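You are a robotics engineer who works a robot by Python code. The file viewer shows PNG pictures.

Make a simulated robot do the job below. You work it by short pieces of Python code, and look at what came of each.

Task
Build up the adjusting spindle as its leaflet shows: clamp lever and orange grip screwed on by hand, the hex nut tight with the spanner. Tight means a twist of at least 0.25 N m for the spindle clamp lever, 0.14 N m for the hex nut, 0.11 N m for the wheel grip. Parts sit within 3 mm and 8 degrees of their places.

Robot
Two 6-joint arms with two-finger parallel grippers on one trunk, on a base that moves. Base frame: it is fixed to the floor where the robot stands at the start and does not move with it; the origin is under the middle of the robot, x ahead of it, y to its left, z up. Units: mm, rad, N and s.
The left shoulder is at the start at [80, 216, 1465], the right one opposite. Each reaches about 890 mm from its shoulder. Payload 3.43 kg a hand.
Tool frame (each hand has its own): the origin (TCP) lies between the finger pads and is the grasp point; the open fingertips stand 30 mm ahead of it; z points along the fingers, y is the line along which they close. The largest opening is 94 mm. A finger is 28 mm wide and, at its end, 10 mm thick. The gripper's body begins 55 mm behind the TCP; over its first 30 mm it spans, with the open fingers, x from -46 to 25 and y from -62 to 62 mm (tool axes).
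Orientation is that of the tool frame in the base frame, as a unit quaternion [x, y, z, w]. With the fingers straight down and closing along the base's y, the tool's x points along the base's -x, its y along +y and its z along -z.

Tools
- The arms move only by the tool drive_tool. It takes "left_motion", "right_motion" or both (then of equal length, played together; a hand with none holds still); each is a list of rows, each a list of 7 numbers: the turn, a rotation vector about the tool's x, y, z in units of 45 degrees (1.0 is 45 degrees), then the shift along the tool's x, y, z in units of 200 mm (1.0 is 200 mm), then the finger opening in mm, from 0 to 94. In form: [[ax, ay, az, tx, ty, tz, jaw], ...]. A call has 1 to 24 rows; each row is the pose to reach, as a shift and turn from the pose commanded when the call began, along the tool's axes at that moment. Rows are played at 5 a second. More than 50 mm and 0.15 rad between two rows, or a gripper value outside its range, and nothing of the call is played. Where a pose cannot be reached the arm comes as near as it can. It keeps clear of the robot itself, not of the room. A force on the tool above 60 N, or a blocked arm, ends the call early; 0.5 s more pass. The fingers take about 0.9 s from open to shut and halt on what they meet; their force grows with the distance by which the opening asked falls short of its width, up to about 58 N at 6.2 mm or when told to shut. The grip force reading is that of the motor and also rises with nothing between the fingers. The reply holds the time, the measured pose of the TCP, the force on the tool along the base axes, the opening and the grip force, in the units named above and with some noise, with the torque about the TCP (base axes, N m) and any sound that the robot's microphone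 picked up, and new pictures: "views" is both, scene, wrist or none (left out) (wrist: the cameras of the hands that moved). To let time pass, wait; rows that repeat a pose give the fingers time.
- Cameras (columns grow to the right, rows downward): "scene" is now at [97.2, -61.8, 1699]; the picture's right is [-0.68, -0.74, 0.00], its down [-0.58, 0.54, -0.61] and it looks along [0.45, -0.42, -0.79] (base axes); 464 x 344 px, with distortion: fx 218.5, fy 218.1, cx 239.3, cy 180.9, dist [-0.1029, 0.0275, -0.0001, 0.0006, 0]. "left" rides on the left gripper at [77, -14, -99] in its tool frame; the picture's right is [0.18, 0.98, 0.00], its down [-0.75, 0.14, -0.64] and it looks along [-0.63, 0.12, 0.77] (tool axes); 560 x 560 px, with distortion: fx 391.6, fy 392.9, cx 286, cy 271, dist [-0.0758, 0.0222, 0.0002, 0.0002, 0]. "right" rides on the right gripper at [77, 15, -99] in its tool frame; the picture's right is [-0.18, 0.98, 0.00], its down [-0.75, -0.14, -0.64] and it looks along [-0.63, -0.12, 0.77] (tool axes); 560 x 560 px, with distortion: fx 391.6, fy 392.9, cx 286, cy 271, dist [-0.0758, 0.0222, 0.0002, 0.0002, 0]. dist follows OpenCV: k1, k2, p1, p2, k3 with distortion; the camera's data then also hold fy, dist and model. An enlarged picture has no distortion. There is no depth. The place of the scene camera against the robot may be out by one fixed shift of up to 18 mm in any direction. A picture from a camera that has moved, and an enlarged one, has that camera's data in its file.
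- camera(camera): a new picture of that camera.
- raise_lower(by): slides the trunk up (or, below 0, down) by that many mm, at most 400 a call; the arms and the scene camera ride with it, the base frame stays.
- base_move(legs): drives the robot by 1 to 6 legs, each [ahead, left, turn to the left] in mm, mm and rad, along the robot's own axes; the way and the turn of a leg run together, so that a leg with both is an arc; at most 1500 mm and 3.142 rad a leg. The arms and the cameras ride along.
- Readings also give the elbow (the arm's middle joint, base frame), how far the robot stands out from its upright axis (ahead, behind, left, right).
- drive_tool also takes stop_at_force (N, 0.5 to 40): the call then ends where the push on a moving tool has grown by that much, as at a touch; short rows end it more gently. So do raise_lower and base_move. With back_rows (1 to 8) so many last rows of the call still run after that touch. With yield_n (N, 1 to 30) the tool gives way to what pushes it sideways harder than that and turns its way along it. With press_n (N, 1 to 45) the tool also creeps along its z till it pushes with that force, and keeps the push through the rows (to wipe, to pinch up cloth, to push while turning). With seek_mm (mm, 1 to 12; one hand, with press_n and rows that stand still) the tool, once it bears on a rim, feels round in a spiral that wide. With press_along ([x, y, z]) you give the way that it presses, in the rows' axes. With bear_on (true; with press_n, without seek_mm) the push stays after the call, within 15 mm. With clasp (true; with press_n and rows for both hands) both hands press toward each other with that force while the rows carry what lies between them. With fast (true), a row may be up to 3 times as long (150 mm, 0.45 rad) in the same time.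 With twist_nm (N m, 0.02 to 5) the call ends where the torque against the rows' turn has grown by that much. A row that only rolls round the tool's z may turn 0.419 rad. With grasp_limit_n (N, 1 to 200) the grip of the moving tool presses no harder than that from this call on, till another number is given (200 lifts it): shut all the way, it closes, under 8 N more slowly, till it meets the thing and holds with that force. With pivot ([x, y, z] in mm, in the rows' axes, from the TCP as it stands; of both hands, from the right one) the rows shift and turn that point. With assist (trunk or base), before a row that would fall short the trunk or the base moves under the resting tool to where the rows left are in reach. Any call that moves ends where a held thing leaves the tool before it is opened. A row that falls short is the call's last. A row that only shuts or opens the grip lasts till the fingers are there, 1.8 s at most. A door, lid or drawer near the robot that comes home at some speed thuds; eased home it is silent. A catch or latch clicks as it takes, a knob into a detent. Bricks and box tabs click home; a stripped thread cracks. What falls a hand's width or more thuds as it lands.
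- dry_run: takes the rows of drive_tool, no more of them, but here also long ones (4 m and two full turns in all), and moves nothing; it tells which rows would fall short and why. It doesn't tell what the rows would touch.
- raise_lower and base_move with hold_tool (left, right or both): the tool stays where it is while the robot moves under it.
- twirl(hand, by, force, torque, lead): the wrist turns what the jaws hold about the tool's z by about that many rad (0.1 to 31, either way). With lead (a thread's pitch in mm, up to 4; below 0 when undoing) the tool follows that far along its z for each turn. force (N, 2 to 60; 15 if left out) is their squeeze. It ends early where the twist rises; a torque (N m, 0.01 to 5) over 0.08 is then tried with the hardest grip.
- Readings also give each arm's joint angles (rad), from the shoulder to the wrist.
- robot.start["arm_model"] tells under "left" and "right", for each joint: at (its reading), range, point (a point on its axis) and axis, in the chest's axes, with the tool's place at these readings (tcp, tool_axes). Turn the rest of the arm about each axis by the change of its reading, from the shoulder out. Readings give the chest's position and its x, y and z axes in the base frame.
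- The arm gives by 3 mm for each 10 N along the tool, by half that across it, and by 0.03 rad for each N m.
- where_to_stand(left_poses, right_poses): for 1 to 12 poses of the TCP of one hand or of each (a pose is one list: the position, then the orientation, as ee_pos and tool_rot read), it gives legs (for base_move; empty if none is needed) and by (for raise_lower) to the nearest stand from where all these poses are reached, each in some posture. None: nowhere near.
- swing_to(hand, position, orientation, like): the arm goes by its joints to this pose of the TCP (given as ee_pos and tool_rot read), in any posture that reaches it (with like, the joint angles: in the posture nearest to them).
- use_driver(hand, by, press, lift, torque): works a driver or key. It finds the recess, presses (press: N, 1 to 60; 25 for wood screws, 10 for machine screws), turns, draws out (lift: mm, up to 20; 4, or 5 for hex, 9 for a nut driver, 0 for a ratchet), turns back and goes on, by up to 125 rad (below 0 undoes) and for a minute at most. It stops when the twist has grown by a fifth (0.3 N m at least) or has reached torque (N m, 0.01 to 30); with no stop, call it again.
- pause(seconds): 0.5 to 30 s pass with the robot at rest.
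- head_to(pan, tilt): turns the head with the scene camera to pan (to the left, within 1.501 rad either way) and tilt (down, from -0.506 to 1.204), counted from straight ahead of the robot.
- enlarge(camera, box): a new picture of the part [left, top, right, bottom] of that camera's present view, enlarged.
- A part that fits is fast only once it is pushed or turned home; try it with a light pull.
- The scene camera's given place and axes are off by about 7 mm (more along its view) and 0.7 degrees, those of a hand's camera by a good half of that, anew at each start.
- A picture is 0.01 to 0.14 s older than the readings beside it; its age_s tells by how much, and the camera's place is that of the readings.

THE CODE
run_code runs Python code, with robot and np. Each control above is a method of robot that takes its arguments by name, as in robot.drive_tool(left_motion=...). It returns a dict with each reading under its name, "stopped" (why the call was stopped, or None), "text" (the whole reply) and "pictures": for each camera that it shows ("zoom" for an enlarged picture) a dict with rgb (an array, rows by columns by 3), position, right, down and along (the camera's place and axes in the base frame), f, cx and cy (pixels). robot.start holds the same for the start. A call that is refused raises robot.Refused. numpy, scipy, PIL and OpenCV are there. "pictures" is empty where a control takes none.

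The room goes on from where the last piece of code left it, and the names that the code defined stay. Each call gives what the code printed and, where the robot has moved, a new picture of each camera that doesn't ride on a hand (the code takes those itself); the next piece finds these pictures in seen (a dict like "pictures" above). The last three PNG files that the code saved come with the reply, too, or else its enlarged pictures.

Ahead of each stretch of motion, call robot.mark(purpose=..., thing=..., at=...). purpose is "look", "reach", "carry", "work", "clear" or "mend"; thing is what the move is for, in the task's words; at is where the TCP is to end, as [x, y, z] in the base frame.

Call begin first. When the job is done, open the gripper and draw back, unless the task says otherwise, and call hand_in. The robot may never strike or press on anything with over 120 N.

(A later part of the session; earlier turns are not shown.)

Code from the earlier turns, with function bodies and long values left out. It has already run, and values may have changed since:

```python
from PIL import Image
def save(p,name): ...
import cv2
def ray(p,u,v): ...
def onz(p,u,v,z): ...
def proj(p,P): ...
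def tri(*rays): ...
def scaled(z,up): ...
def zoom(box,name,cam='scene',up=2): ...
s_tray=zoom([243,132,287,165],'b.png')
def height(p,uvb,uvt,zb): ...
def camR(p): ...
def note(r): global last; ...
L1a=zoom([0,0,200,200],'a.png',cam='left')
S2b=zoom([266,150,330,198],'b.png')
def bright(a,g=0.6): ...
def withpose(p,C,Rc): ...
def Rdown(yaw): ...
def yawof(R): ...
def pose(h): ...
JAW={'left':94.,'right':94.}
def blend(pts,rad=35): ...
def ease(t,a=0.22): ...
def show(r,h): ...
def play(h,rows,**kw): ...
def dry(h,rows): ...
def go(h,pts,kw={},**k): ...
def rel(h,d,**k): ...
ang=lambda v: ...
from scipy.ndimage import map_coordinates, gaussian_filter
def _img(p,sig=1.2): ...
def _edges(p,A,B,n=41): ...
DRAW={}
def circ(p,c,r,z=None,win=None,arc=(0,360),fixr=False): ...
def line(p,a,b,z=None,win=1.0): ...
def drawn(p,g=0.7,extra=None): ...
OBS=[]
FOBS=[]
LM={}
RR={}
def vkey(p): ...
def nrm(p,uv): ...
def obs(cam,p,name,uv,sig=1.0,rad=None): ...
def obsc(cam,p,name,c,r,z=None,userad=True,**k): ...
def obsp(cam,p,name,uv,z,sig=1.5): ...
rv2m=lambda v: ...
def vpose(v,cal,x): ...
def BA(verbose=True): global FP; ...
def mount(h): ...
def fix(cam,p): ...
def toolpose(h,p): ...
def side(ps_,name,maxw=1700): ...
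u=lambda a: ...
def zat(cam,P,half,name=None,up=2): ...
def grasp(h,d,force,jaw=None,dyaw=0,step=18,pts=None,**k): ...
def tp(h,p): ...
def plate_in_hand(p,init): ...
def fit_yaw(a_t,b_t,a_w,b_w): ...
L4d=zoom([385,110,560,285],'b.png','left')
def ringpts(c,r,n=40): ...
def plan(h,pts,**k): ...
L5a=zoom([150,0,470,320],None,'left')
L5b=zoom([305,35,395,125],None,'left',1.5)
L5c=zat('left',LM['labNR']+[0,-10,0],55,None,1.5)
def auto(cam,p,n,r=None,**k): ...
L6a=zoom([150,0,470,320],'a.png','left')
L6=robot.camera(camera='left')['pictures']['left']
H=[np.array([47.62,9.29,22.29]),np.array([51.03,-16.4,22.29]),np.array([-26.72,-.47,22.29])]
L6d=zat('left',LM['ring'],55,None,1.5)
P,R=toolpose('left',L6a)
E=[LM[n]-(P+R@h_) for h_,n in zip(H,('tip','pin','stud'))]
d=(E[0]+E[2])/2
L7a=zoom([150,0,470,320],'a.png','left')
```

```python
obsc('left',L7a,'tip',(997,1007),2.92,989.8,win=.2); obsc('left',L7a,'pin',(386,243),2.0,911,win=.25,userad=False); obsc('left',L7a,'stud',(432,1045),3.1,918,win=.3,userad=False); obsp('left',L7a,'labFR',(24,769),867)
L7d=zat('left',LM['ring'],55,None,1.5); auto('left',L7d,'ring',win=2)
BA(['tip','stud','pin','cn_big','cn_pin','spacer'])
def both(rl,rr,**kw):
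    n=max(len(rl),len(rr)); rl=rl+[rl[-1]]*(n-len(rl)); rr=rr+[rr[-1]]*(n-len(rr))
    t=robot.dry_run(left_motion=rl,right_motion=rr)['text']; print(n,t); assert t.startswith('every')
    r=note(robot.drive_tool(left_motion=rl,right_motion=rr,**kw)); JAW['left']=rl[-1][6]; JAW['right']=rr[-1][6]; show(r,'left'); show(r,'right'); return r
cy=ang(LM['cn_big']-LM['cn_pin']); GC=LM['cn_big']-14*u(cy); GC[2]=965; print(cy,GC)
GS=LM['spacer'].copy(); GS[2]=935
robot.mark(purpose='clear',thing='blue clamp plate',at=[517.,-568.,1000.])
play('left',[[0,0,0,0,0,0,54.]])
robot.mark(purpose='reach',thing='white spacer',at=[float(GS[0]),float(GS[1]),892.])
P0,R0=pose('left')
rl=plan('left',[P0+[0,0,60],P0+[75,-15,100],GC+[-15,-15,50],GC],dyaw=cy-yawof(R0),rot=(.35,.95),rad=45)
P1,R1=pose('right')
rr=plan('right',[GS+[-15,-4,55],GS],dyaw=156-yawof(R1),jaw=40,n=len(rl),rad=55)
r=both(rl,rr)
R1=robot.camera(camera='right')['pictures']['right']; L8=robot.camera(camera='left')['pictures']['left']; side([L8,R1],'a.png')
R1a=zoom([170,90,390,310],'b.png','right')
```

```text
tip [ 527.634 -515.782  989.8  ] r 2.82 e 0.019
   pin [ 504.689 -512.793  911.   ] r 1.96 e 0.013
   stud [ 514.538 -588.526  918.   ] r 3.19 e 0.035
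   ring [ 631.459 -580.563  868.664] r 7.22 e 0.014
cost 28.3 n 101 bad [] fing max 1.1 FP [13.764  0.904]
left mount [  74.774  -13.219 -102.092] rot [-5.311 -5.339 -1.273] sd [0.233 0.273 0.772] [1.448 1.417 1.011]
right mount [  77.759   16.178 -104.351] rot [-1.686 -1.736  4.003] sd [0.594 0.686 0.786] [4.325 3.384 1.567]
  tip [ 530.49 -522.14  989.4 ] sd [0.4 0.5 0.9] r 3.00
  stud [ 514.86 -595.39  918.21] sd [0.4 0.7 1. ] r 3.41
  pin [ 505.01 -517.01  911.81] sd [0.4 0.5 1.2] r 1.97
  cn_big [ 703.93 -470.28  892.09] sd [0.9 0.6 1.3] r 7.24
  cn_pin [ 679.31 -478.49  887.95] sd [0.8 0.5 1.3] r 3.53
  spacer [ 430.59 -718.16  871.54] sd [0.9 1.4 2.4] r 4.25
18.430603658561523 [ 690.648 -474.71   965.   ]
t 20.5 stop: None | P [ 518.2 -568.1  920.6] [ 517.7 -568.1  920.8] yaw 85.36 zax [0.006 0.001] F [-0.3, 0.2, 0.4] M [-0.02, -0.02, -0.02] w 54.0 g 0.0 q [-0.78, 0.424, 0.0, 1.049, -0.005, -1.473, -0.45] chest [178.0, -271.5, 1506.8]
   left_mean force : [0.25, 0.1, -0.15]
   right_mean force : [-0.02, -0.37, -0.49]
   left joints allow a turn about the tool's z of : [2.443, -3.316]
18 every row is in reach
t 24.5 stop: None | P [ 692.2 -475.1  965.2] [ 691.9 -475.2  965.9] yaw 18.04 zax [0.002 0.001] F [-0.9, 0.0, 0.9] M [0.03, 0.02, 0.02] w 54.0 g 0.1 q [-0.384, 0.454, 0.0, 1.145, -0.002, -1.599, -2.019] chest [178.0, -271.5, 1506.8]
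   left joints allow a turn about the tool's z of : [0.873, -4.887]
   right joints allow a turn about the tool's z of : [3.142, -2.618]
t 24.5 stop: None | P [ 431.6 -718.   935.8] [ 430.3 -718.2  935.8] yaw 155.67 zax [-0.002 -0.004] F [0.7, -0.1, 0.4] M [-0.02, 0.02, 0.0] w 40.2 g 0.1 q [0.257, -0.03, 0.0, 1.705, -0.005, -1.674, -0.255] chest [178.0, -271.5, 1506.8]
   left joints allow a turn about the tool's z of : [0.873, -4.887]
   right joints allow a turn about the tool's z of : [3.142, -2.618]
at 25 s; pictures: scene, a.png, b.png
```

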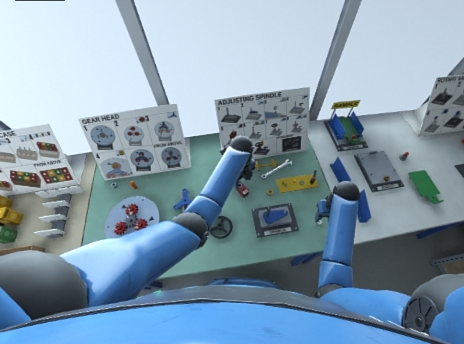

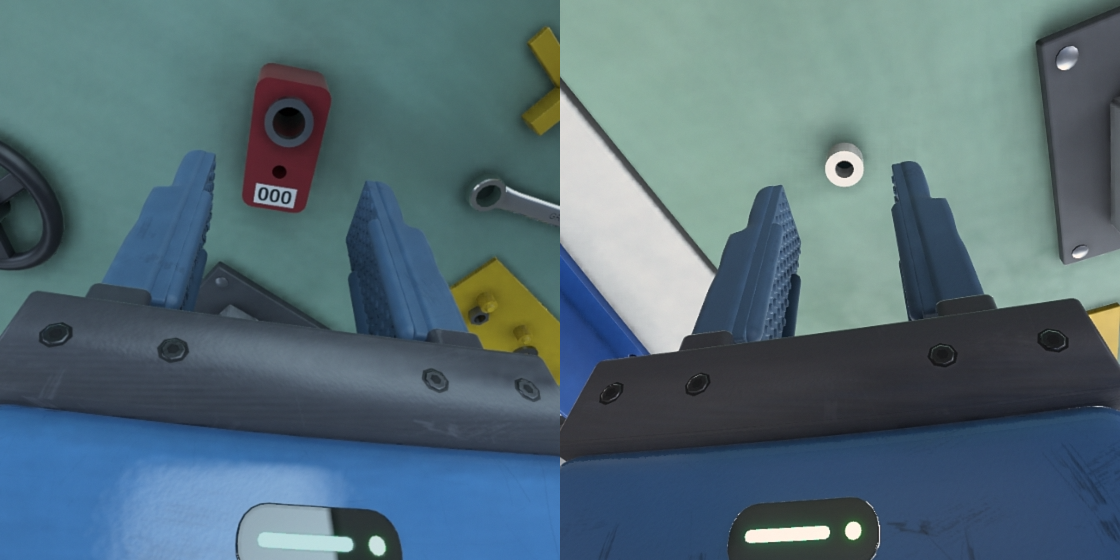

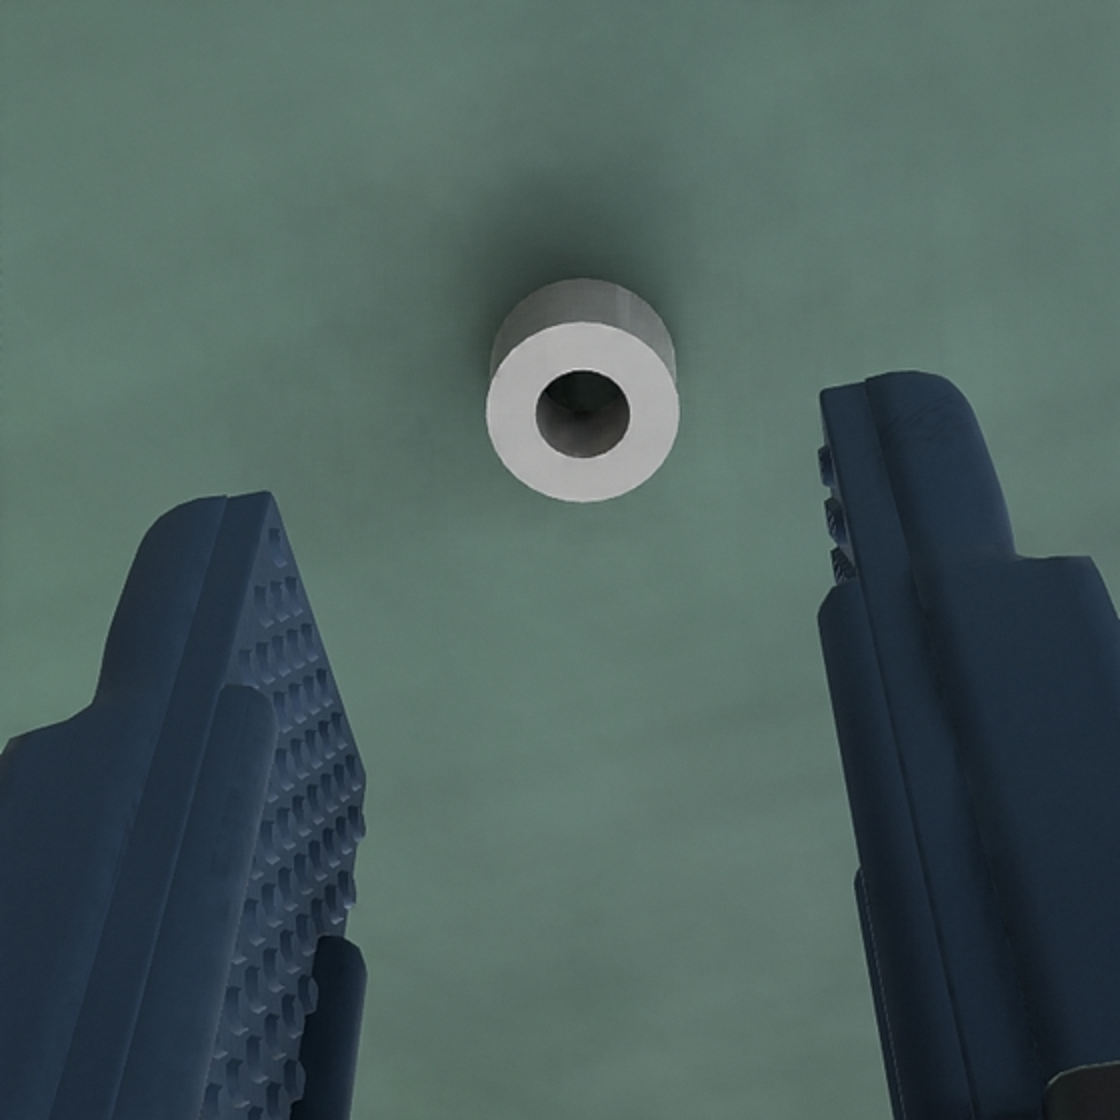

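```python
obsc('right',R1a,'spacer',(583,414),4.4,872,win=.5)
for uv,s in [((272,490),(1,-1)),((367,779),(-1,-1)),((819,389),(1,1))]: FOBS.append(('right',nrm(R1a,uv),s,40.2,2.5/R1a['f']))
def look(cam,names,name='c.png',half=47,win=1.5):
    """re-find known landmarks in enlarged pictures"""
    ims=[]
    for n in names:
        p=zat(cam,LM[n],half,None,1); q=fix(cam,p); uv=proj(q,LM[n])
        if not(8<uv[0]<552 and 8<uv[1]<552): print(n,'out of view'); continue
        if n.startswith('riv'):
            c,r_,e=circ(p,uv,4.6,LM[n][2],win=win); obs(cam,p,n,proj(p,c),2.0); uv2=proj(p,c); print('  ',n,'r %.2f e %.3f'%(r_,e),end='')
        elif n in RR:
            c,r_,e=circ(p,uv,RR[n],LM[n][2],win=min(win,RR[n]*(.12 if n in('tip','stud','pin') else .3))); obs(cam,p,n,proj(p,c),.6); uv2=proj(p,c); print('  ',n,'r %.2f e %.3f'%(r_,e),end='')
        else:
            g=cv2.GaussianBlur(cv2.cvtColor(p['rgb'],cv2.COLOR_RGB2GRAY).astype('float32'),(0,0),1)
            c=np.array([[uv]],'float32')
            for w in (22,8): c=cv2.cornerSubPix(g,c,(w,w),(-1,-1),(3,40,.01))
            uv2=c[0,0].astype(float); obs(cam,p,n,uv2,1.0); DRAW.setdefault(id(p['rgb']),[]).append(uv2.tolist()); print('  ',n,end='')
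        print(' moved',(uv2-uv).round(1))
        a=drawn(p); x,y=np.clip(uv2.astype(int),140,420); ims.append(a[y-140:y+140,x-140:x+140])
    if ims and name: side(ims,name)
look('right',['rivNR','rivFR'],'a.png',win=2)
look('left',['cn_big','cn_pin','cl1','cl3','rivFL'],'b.png')
L8s=zat('left',LM['sp_ring']+[0,-20,0],60,None,1.5); L8n=zat('left',LM['nut'],50,None,1.5)
BA(['spacer','cn_big','cn_pin','stud','tip'])
P,R=toolpose('right',R1a); print(P,R.T@(LM['spacer']-P)); q=fix('right',R1a); print(circ(q,LM['spacer'],9.2))
side([drawn(L8s),drawn(L8n)],'c.png')
```

```text
spacer [ 427.014 -718.428  872.   ] r 4.18 e 0.015
   rivNR r 4.24 e 0.035 moved [-17.4 -14. ]
   rivFR r 5.25 e 0.216 moved [-7.5 -7.9]
   cn_big r 7.28 e 0.013 moved [-3.3 -5.8]
   cn_pin r 3.57 e 0.009 moved [-3.9 -2.3]
   cl1 moved [-2.8 -3.1]
   cl3 moved [-2.2 -3.5]
   rivFL r 4.32 e 0.035 moved [ 1.1 -6. ]
cost 30.9 n 109 bad [] fing max 1.3 FP [13.71   0.721]
left mount [  74.483  -13.161 -101.573] rot [-5.301 -5.381 -1.383] sd [0.222 0.238 0.518] [1.388 1.337 0.971]
right mount [  77.333   16.285 -103.907] rot [-0.995 -3.029  4.304] sd [0.471 0.556 0.552] [3.489 2.724 1.393]
  tip [ 530.5  -522.43  988.72] sd [0.3 0.4 0.6] r 3.01
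  stud [ 514.84 -595.81  917.4 ] sd [0.3 0.5 0.7] r 3.41
  cn_big [ 704.05 -470.38  891.38] sd [0.5 0.4 0.6] r 7.25
  cn_pin [ 679.26 -478.59  887.47] sd [0.4 0.4 0.6] r 3.53
  spacer [ 430.5  -718.82  870.91] sd [0.8 0.8 1.7] r 4.33
[ 429.521 -718.309  935.758] [-1.033  0.136 64.852]
(array([ 430.479, -718.809,  870.907]), np.float64(8.928744619053038), 0.012784727932995565)
at 25 s; pictures: a.png, b.png, c.png
```

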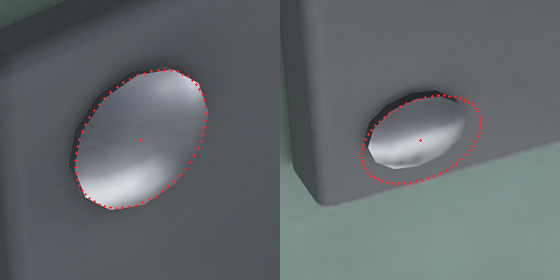

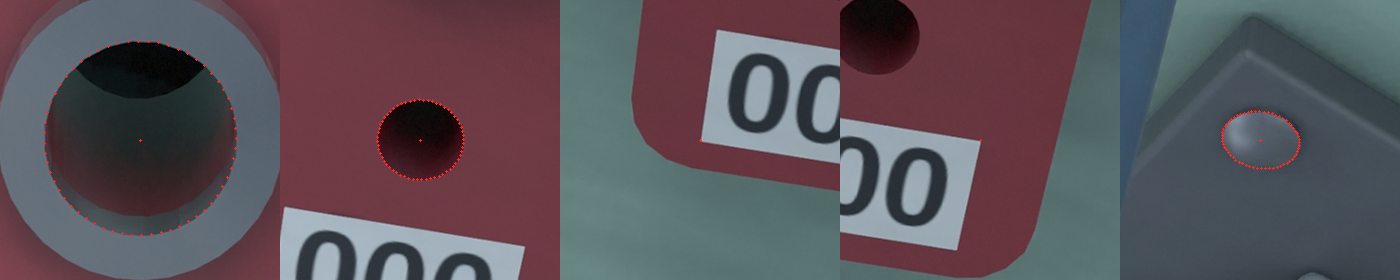

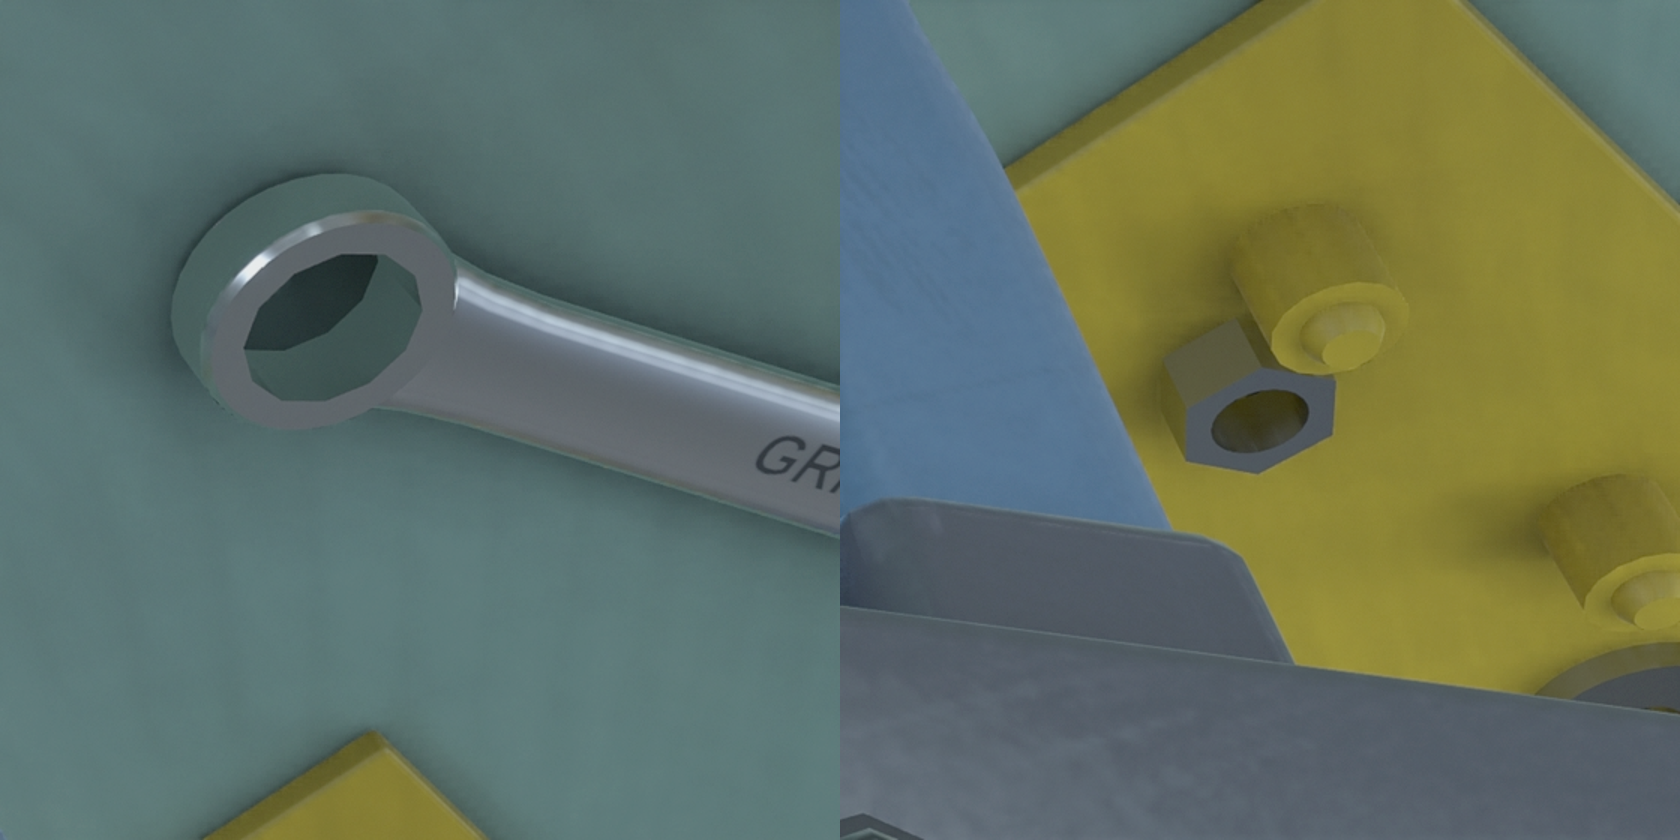

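```python
p=zat('right',LM['rivFR'],47,None,1); uv=proj(fix('right',p),LM['rivFR'])+[-3,-6]
c,r_,e=circ(p,uv,4.28,869,win=.9,fixr=True); print(e); obs('right',p,'rivFR',proj(p,c),2.5); Image.fromarray(drawn(p)).save('b.png')
obsp('left',L8s,'sp_ring',(333,328),869,2.5); obsp('left',L8n,'nut',(1260-840,421),869,2); obsp('left',L8n,'peg1',(1349-840,350),875,2); obsp('left',L4d,'peg1',(337,834),875,2)
BA(['spacer','nut','peg1','sp_ring'])
P,R=toolpose('right',R1a); d=LM['spacer']-P; d[2]=892.3-P[2]; print(d)
r=grasp('right',d,25,jaw=28)
R2a=zoom([200,120,380,300],'a.png','right')
```

```text
0.05403193185859401
cost 32.8 n 113 bad [] fing max 1.5 FP [13.719  0.721]
left mount [  74.498  -13.155 -101.548] rot [-5.446 -5.403 -1.499] sd [0.221 0.234 0.516] [1.362 1.332 0.971]
right mount [  77.723   16.085 -103.752] rot [-3.444 -1.51   5.179] sd [0.472 0.567 0.552] [3.576 2.726 1.419]
  nut [ 640.54 -668.48  869.97] sd [0.5 0.6 0.7] r 0.00
  sp_ring [ 717.14 -595.83  868.37] sd [0.5 0.5 0.7] r 0.00
  spacer [ 430.72 -718.97  870.85] sd [0.8 0.8 1.7] r 4.34
  peg1 [ 654.56 -661.43  876.16] sd [0.5 0.6 0.8] r 0.00
[  1.222  -0.605 -43.728]
5 rows: every row is in reach
t 26.6 stop: None | P [ 433.  -718.1  893.6] [ 432.3 -718.7  893.3] yaw 155.87 zax [ 0.003 -0.004] F [0.9, -0.9, -0.2] M [-0.01, 0.0, 0.0] w 16.7 g 20.8 q [0.253, -0.016, 0.0, 1.555, -0.003, -1.536, -0.253] chest [178.0, -271.5, 1506.7]
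   right joints allow a turn about the tool's z of : [3.142, -2.618]
at 27 s; pictures: scene, b.png, a.png
```

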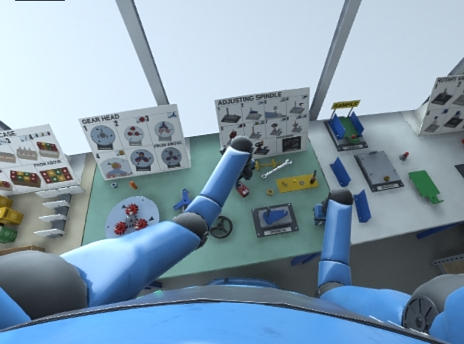

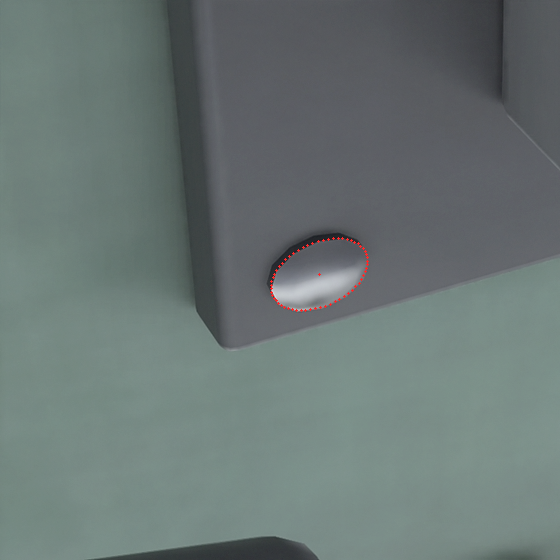

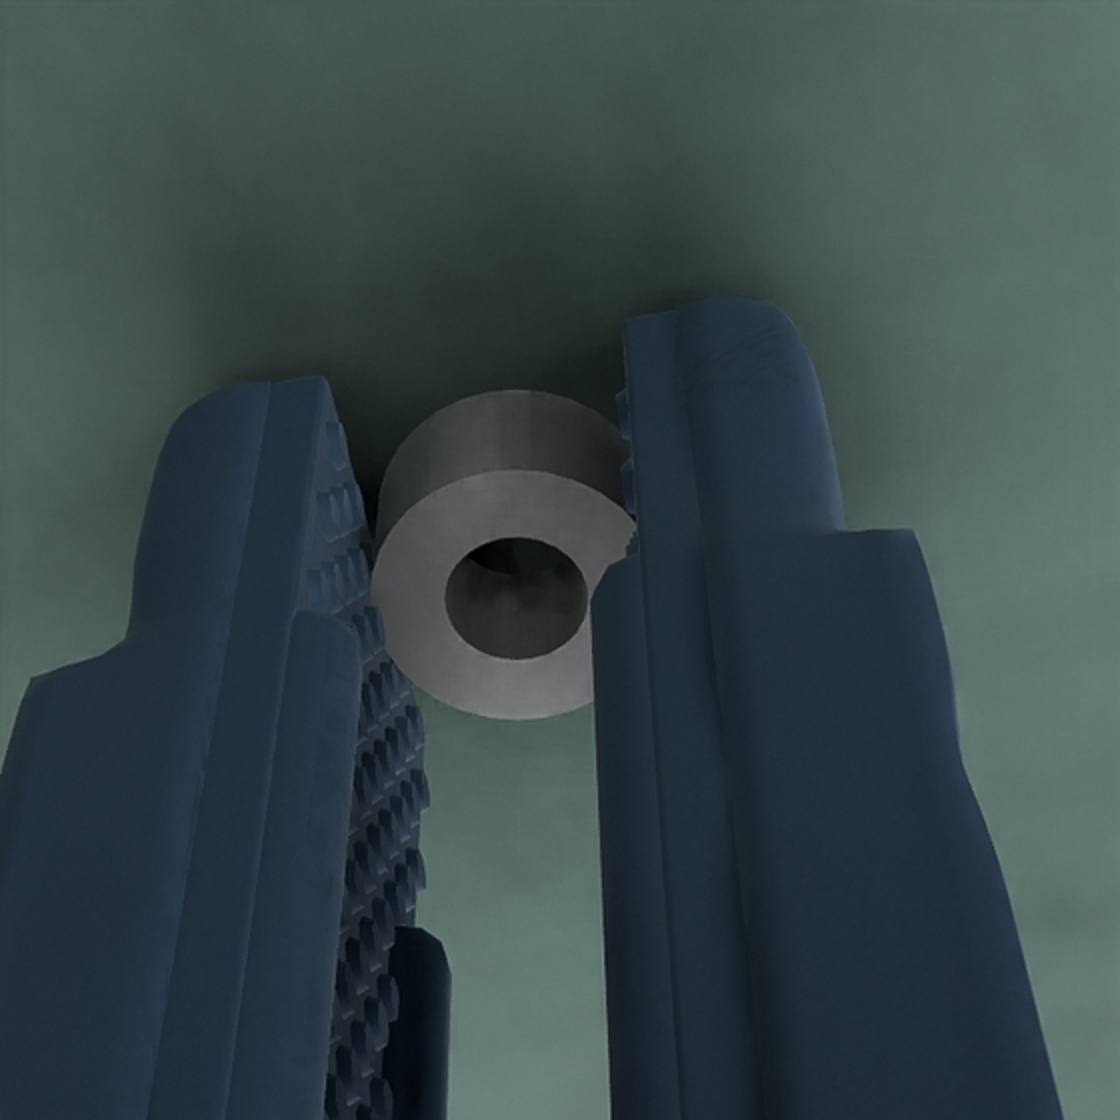

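```python
q=tp('right',R2a); c,r_,e=circ(q,(516,598),4.35,22.5,win=.4); print(c,r_,e); c2,r2,e=circ(q,c,8.95,win=.4,arc=(140,400)); print(c2,r2,e)
zs=q['position'][2]+(22.5-q['position'][2])*8.93/r2; print('z in tool',zs)
look('right',['rivNR'],None)
HS=circ(q,(516,598),4.35,zs,win=.4)[0]
P0,R0=pose('right'); T=LM['stud']-Rdown(156)@HS; T[2]=LM['stud'][2]+zs+12+22; print(T)
robot.mark(purpose='carry',thing='white spacer',at=[float(T[0]),float(T[1]),932.])
r=go('right',[P0+[0,0,70],T+[-20,-28,10],T],step=30,rad=45)
R3=robot.camera(camera='right')['pictures']['right']; save(R3,'b.png'); R3a=zoom([200,110,380,290],'a.png','right')
```

```text
[ 0.41   0.042 22.5  ] 4.372648289821356 0.014025511377841582
[ 0.419  0.036 22.5  ] 8.943763502762089 0.016814775679597105
z in tool 22.305711123952264
rivNR out of view
[ 515.386 -596.042  973.762]
9 rows: every row is in reach
t 28.7 stop: None | P [ 516.1 -596.6  972.9] [ 515.8 -597.2  972.6] yaw 155.83 zax [ 0.002 -0.005] F [-0.1, 0.3, 0.3] M [0.01, 0.0, -0.01] w 16.5 g 20.9 q [-0.161, 0.033, 0.0, 1.751, -0.005, -1.78, 0.159] chest [178.3, -271.4, 1506.8]
   right joints allow a turn about the tool's z of : [2.793, -3.142]
at 29 s; pictures: scene, b.png, a.png
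```

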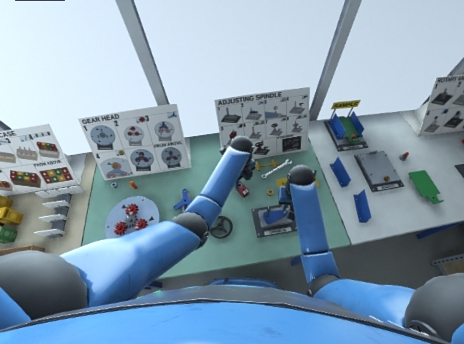

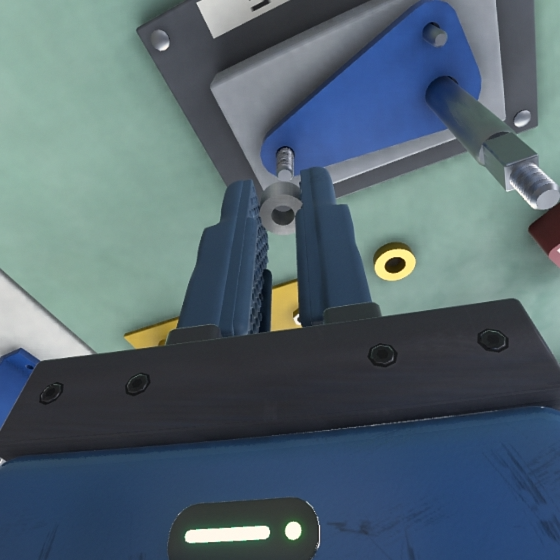

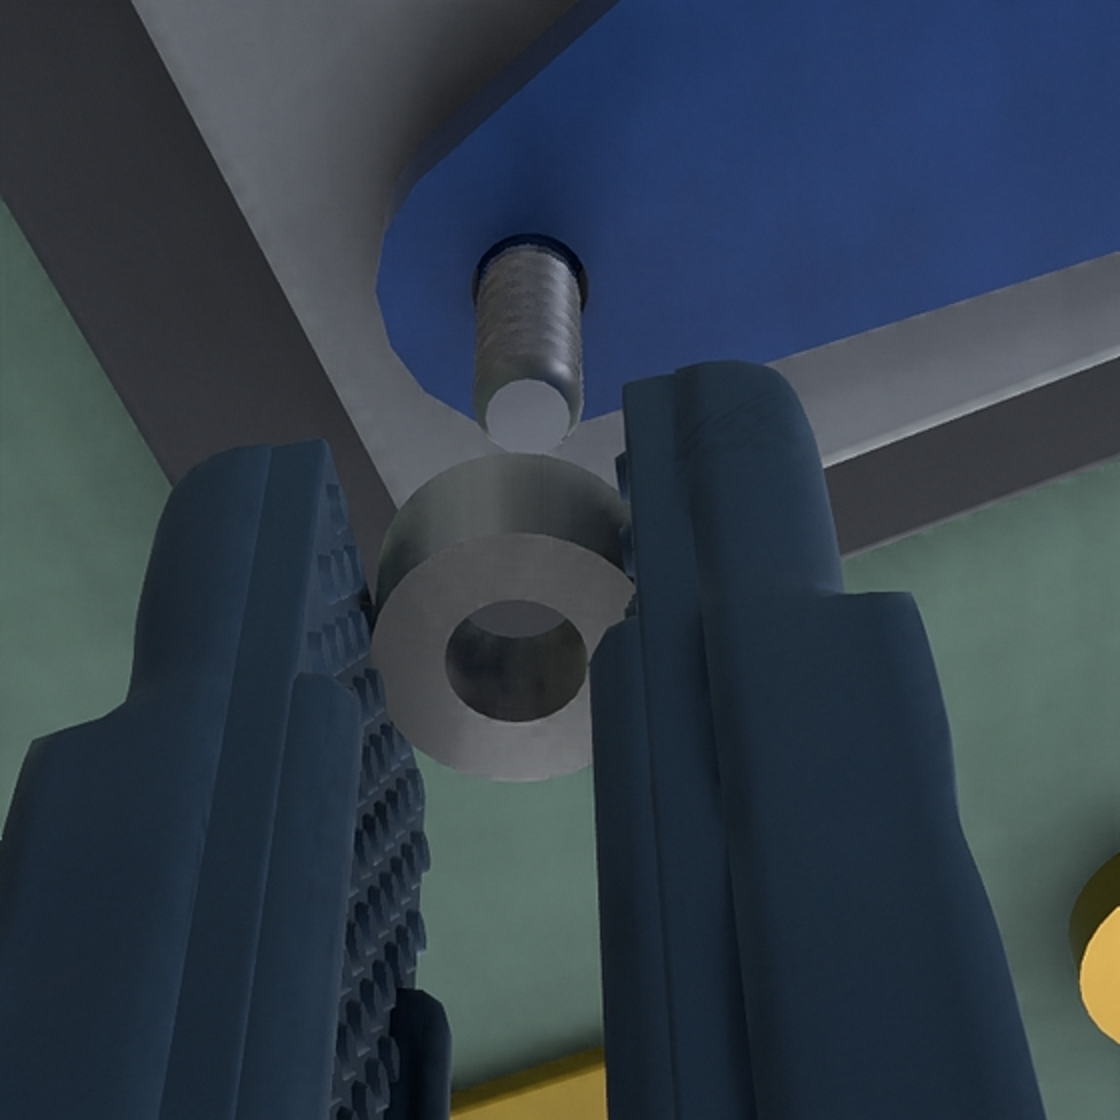

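```python
obsc('right',R3a,'stud',(528,419),3.2,917.5,win=.3,userad=False); RR['stud']=3.2; RR['tip']=2.97
look('right',['rivNR','rivFL','labFR','pin','tip','ring'],'a.png',win=1.2)
BA(['stud','tip','ring'])
HS=circ(tp('right',R3a),HS,4.35,win=.4)[0]
P,R=toolpose('right',R3a); print(P,R[:,2],HS,LM['stud']-(P+R@HS))
```

```text
stud [ 512.929 -596.952  917.5  ] r 2.92 e 0.015
   rivNR r 4.33 e 0.032 moved [-6.1 17.1]
   rivFL r 4.30 e 0.030 moved [-18.5   7.2]
   labFR moved [-4.7 17.3]
   pin r 1.92 e 0.032 moved [-3.1  3.2]
   tip r 2.93 e 0.056 moved [ 0.5 -0.9]
   ring r 7.16 e 0.019 moved [-7.2  4.8]
cost 63.4 n 120 bad [] fing max 2.6 FP [13.708  0.726]
left mount [  74.587  -13.094 -101.545] rot [-5.925 -5.566 -3.112] sd [0.211 0.221 0.51 ] [1.255 1.266 0.927]
right mount [  77.364   15.211 -104.121] rot [0.506 2.716 8.378] sd [0.341 0.28  0.538] [1.653 1.965 1.221]
  tip [ 530.65 -522.39  988.74] sd [0.3 0.3 0.5] r 3.01
  stud [ 515.15 -596.35  917.22] sd [0.3 0.4 0.6] r 3.20
  ring [ 634.85 -587.55  866.56] sd [0.5 0.4 0.8] r 7.41
[ 515.422 -597.351  971.653] [ 0.002 -0.004 -1.   ] [ 0.504 -0.031 22.306] [  0.141   0.908 -32.124]
at 29 s; pictures: a.png
```

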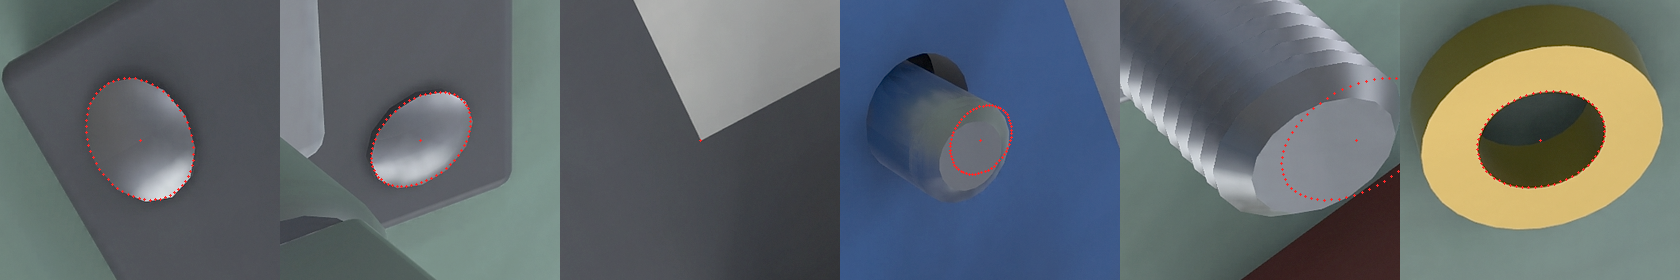

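```python
def coarse(p,c,r,span=2.0,arc=(0,360)):
    im=_img(p); a=np.radians(np.linspace(*arc,48,endpoint=False)); d=np.c_[np.cos(a),np.sin(a),0*a]; c=np.array(c,float)
    g=np.arange(-span,span+1e-6,.1); X,Y=np.meshgrid(g,g); C=c+np.c_[X.ravel(),Y.ravel(),0*X.ravel()]
    def samp(rr):
        uv=proj(p,(C[:,None,:]+rr*d[None]).reshape(-1,3)); return np.stack([map_coordinates(im[...,k],[uv[:,1],uv[:,0]],order=1,mode='nearest') for k in range(3)],-1).reshape(len(C),len(a),3)
    s=np.sqrt(np.minimum(np.linalg.norm(samp(r+.12)-samp(r-.12),axis=2),1.5)).mean(1); return C[s.argmax()]
def look(cam,names,name='c.png',half=47,span=2.0):
    ims=[]
    for n in names:
        p=zat(cam,LM[n],half,None,1); q=fix(cam,p); uv=proj(q,LM[n])
        if not(8<uv[0]<552 and 8<uv[1]<552): print(n,'out of view'); continue
        if n.startswith('riv') or n in RR:
            r0=RR.get(n,4.33); c=coarse(q,LM[n],r0,span); c,r_,e=circ(q,c,r0,win=.25); uv2=proj(q,c); obs(cam,p,n,uv2,3 if n.startswith('riv') else .8); print('  ',n,'r %.2f e %.3f'%(r_,e),end='')
        else:
            g=cv2.GaussianBlur(cv2.cvtColor(p['rgb'],cv2.COLOR_RGB2GRAY).astype('float32'),(0,0),1)
            c=np.array([[uv]],'float32')
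            for w in (22,8): c=cv2.cornerSubPix(g,c,(w,w),(-1,-1),(3,40,.01))
            uv2=c[0,0].astype(float); obs(cam,p,n,uv2,1.2); DRAW.setdefault(id(p['rgb']),[]).append(uv2.tolist()); print('  ',n,end='')
        print(' moved',(uv2-uv).round(1))
        a=drawn(p); x,y=np.clip(uv2.astype(int),140,420); ims.append(a[y-140:y+140,x-140:x+140])
    if ims and name: side(ims,name)
k3=vkey(R3a); OBS[:]=[o for o in OBS if not(o[0]==k3 and o[1] in('pin','tip'))]
BA([]); RR['stud']=2.97; RR['tip']=2.97; RR['pin']=2.0
for p in (L1a,L7a):
    q=fix('left',p); c=coarse(q,LM['stud'],2.97,.8); c,r_,e=circ(q,c,2.97,win=.15,fixr=True); obs('left',p,'stud',proj(q,c),2); print(c,e)
look('right',['rivNR','rivFL','pin','tip','stud'],'a.png',span=1.2)
BA(['stud','tip','ring','pin'])
HS=circ(tp('right',R3a),HS,4.35,win=.4)[0]
P,R=toolpose('right',R3a); print(P,R[:,2],HS,LM['stud']-(P+R@HS))
```

```text
cost 36.9 n 118 bad [] fing max 1.7 FP [13.727  0.737]
left mount [  74.42   -13.15  -101.636] rot [-4.741 -5.268 -1.771] sd [0.207 0.22  0.511] [1.252 1.24  0.924]
right mount [  78.021   16.044 -103.682] rot [-5.245 -1.01   5.858] sd [0.36  0.332 0.539] [2.003 2.064 1.208]
[ 515.201 -596.488  917.38 ] 0.02539603135461399
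[ 515.113 -596.426  917.38 ] 0.023503475756387004
   rivNR r 4.42 e 0.017 moved [-0.4 -0.2]
   rivFL r 4.43 e 0.034 moved [-1.5 -1.7]
   pin r 2.00 e 0.012 moved [ 3.3 -2.9]
   tip r 2.98 e 0.015 moved [ -2.5 -10.6]
   stud r 3.00 e 0.014 moved [0.1 0.4]
cost 36.0 n 120 bad [] fing max 1.6 FP [13.721  0.732]
left mount [  74.481  -13.26  -101.536] rot [-5.503 -4.714 -1.606] sd [0.214 0.237 0.512] [1.395 1.273 0.922]
right mount [  77.778   16.043 -103.827] rot [-3.465 -1.256  5.612] sd [0.336 0.282 0.539] [1.677 1.938 1.16 ]
  tip [ 530.63 -522.56  988.63] sd [0.3 0.3 0.5] r 3.01
  stud [ 515.14 -596.12  917.67] sd [0.3 0.4 0.7] r 2.97
  pin [ 505.13 -517.33  911.48] sd [0.3 0.3 0.6] r 2.00
  ring [ 634.18 -587.19  867.84] sd [0.5 0.4 0.8] r 7.36
[ 515.087 -596.694  972.674] [ 0.002 -0.006 -1.   ] [ 0.533  0.071 22.306] [  0.461   0.418 -32.693]
at 29 s; pictures: a.png
```

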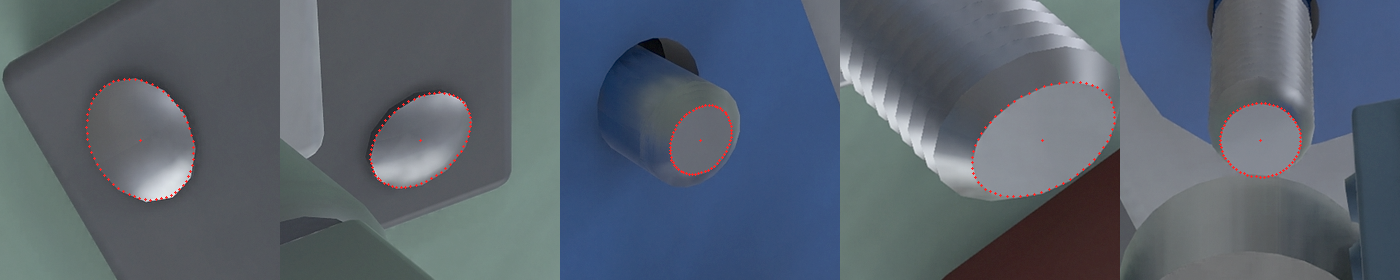

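```python
r=rel('right',[[0.45,0.5,-8],[0.45,0.5,-43.5]],step=5,kw=dict(stop_at_force=5))
R4a=zoom([200,110,380,290],'a.png','right',1.5)
Slev=zoom([296,160,336,190],'b.png')
```

```text
12 rows: every row is in reach
t 31.9 stop: stopped in row 12 (right hand): the force on the tool changed by as much as was asked; the commanded pose now lies on the row's line, as far along as the tool got | P [ 516.9 -596.6  930.7] [ 515.8 -596.7  930.4] yaw 155.86 zax [ 0.002 -0.004] F [0.1, 0.5, 0.6] M [0.0, 0.0, 0.02] w 16.5 g 21.3 q [-0.159, 0.03, 0.0, 1.623, -0.005, -1.649, 0.159] chest [177.9, -271.4, 1506.7]
   right joints allow a turn about the tool's z of : [2.793, -3.142]
   stopped in row 12 (right hand) : the force on the tool changed by as much as was asked; the commanded pose now lies on the row's line, as far along as the tool got
at 32 s; pictures: scene, a.png, b.png
```

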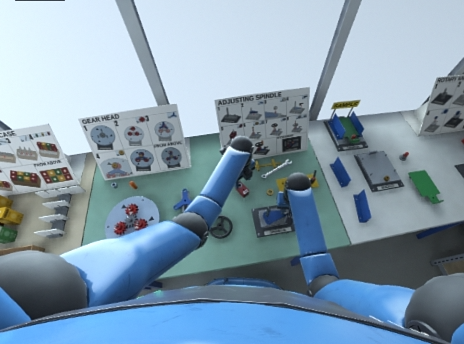

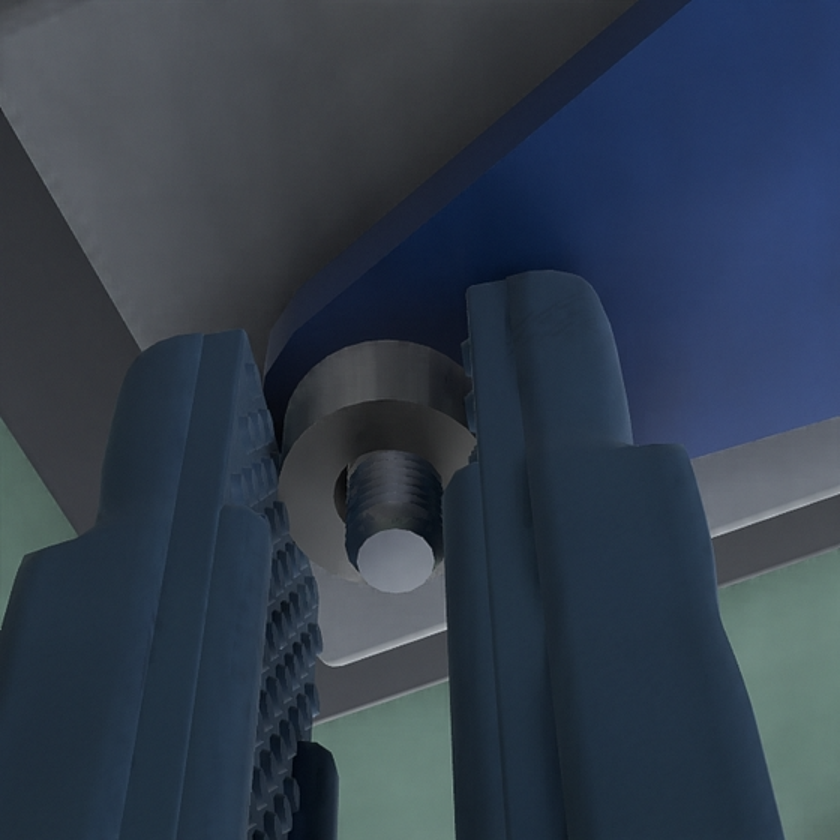

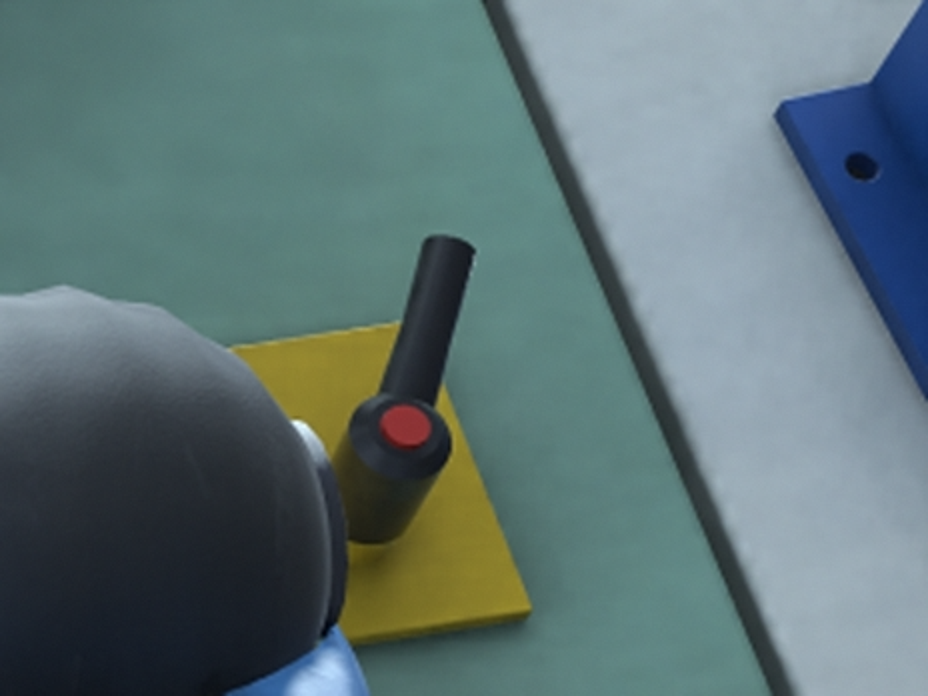

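```python
look('right',['stud','ring'],None,span=1.5)
obsp('scene',s_tray,'levend',(672,121),905,3); obsp('scene',S2b,'levend',(712,298),905,3); BA(['lever','levend'])
ly=ang(LM['lever']-LM['levend']); print(ly)
GL=LM['lever'].copy(); GL[2]=953
robot.mark(purpose='clear',thing='white spacer',at=[516.,-597.,985.])
play('right',[[0,0,0,0,0,0,30.]])
robot.mark(purpose='reach',thing='clamp lever',at=[float(GL[0]),float(GL[1]),910.])
P0,R0=pose('right')
r=go('right',[P0+[0,0,62],GL+[-8,16,38],GL],dyaw=ly-yawof(R0),jaw=40,step=34,rad=40,rot=(.2,.9))
R5=robot.camera(camera='right')['pictures']['right']; save(R5,'b.png'); R5a=zoom([180,110,400,330],'a.png','right')
```

```text
stud r 2.99 e 0.014 moved [-2.7 -8.9]
   ring r 7.34 e 0.025 moved [-3.6 -9.7]
cost 37.8 n 124 bad [] fing max 1.8 FP [13.722  0.732]
left mount [  74.457  -13.258 -101.52 ] rot [-5.403 -4.67  -1.747] sd [0.213 0.237 0.509] [1.393 1.266 0.913]
right mount [  77.881   16.051 -103.795] rot [-4.163 -1.236  5.939] sd [0.329 0.273 0.534] [1.609 1.892 1.149]
  lever [ 608.75 -784.8   903.65] sd [1.3 1.8 2.3] r 0.00
  levend [ 639.41 -811.3   908.54] sd [2.6 3.5 4.3] r 0.00
139.16790068095506
t 32.6 stop: None | P [ 515.5 -596.6  930.3] [ 515.3 -596.7  930.2] yaw 155.90 zax [ 0.003 -0.003] F [0.2, -0.1, 0.9] M [-0.01, 0.0, 0.01] w 29.8 g 0.1 q [-0.159, 0.026, 0.0, 1.625, -0.005, -1.649, 0.159] chest [178.0, -271.5, 1506.7]
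   left_mean force : [0.08, -0.31, 0.19]
   right_mean force : [0.05, -0.32, 0.41]
   right joints allow a turn about the tool's z of : [2.793, -3.142]
11 rows: every row is in reach
t 35.3 stop: None | P [ 608.1 -783.6  954.7] [ 608.3 -783.6  955. ] yaw 139.18 zax [ 0.004 -0.006] F [-0.3, 0.4, 0.0] M [0.01, -0.01, -0.01] w 40.7 g 0.1 q [0.141, 0.518, 0.0, 1.007, -0.005, -1.518, 0.148] chest [178.0, -271.4, 1506.8]
   right joints allow a turn about the tool's z of : [2.793, -3.142]
at 35 s; pictures: scene, b.png, a.png
```

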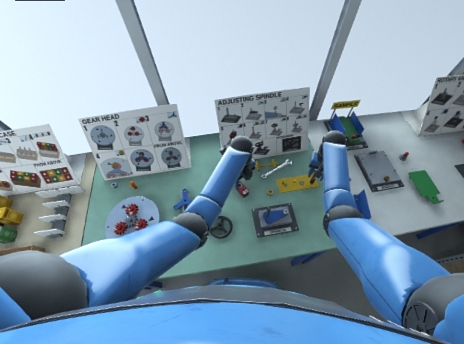

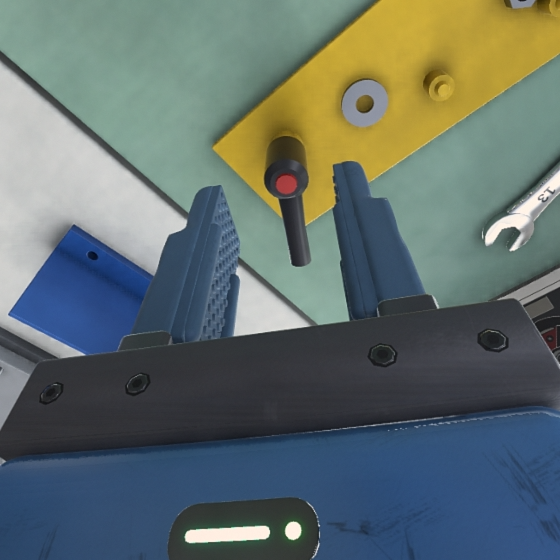

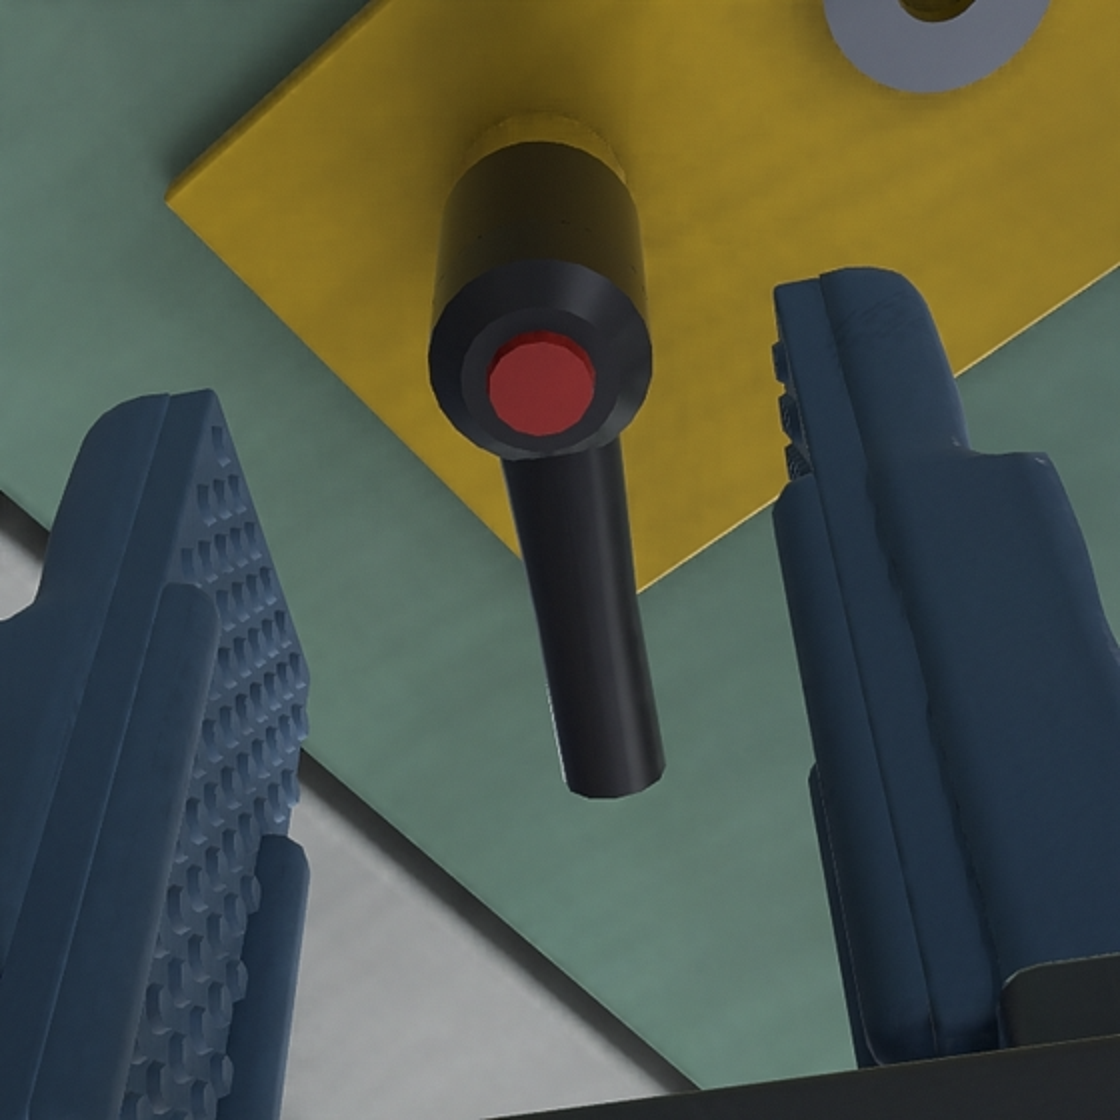

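```python
R5b=zoom([325,50,475,200],None,'right',1.5); R5c=zoom([460,160,560,260],None,'right',1.5)
obsc('right',R5a,'lever',(541,388),4.3,903.6,win=.3); obsp('right',R5a,'trayNR',(165,201),862.5,3); obsp('right',R5a,'levend',(615,789),908,5)
q=fix('right',R5b); c=coarse(q,LM['washer'],4.4,3.5); obsc('right',R5b,'washer',proj(q,c),4.3,865,win=.6)
BA(['lever','levend','washer','trayNR'])
q=fix('right',R5a); L=LM['lever']
for z in (898,896): print('shoulder',circ(q,(541,358),9.7,z,win=.5,arc=(40,240)))
for z in (872,874): print('bottom',circ(q,[L[0],L[1],z],9.7,win=1.0,arc=(75,195)))
print('washer',circ(fix('right',R5b),LM['washer'],12,win=.8,arc=(200,400)))
P,R=toolpose('right',R5a); print(P,R[:,2],R.T@(L-P),ang(L-LM['levend']))
side([drawn(R5b),drawn(R5c)],'a.png'); Image.fromarray(drawn(R5a)[50:850,300:800]).save('b.png')
```

```text
lever [ 608.431 -783.799  903.6  ] r 4.36 e 0.024
   washer [ 623.533 -743.676  865.   ] r 4.22 e 0.012
cost 40.8 n 128 bad [] fing max 1.7 FP [13.731  0.754]
left mount [  74.52   -13.336 -101.574] rot [-5.665 -4.202 -1.959] sd [0.211 0.236 0.505] [1.379 1.25  0.907]
right mount [  77.947   16.049 -103.842] rot [-4.34  -1.137  5.715] sd [0.323 0.272 0.53 ] [1.601 1.857 1.13 ]
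  washer [ 624.19 -743.12  866.45] sd [0.7 0.7 1.1] r 4.29
  lever [ 608.94 -784.45  904.22] sd [0.8 1.  1.6] r 4.47
  trayNR [ 578.96 -809.16  862.31] sd [0.6 0.9 1.2] r 0.00
  levend [ 641.2  -813.16  907.01] sd [2.2 2.7 3.8] r 0.00
shoulder (array([ 609.474, -785.094,  898.   ]), np.float64(10.052788306817044), 0.023331762651197963)
shoulder (array([ 610.119, -785.908,  896.   ]), np.float64(10.177943684210668), 0.023915310791965183)
bottom (array([ 609.37 , -785.047,  872.   ]), np.float64(10.056526885025493), 0.015527219515320212)
bottom (array([ 608.815, -784.347,  874.   ]), np.float64(9.948492880932502), 0.015294401728349172)
washer (array([ 624.661, -742.953,  866.45 ]), np.float64(11.955296388303413), 0.1383588161421354)
[ 606.813 -783.607  954.872] [ 0.004 -0.007 -1.   ] [-1.789  0.895 50.661] 138.33643262376543
at 35 s; pictures: a.png, b.png
```

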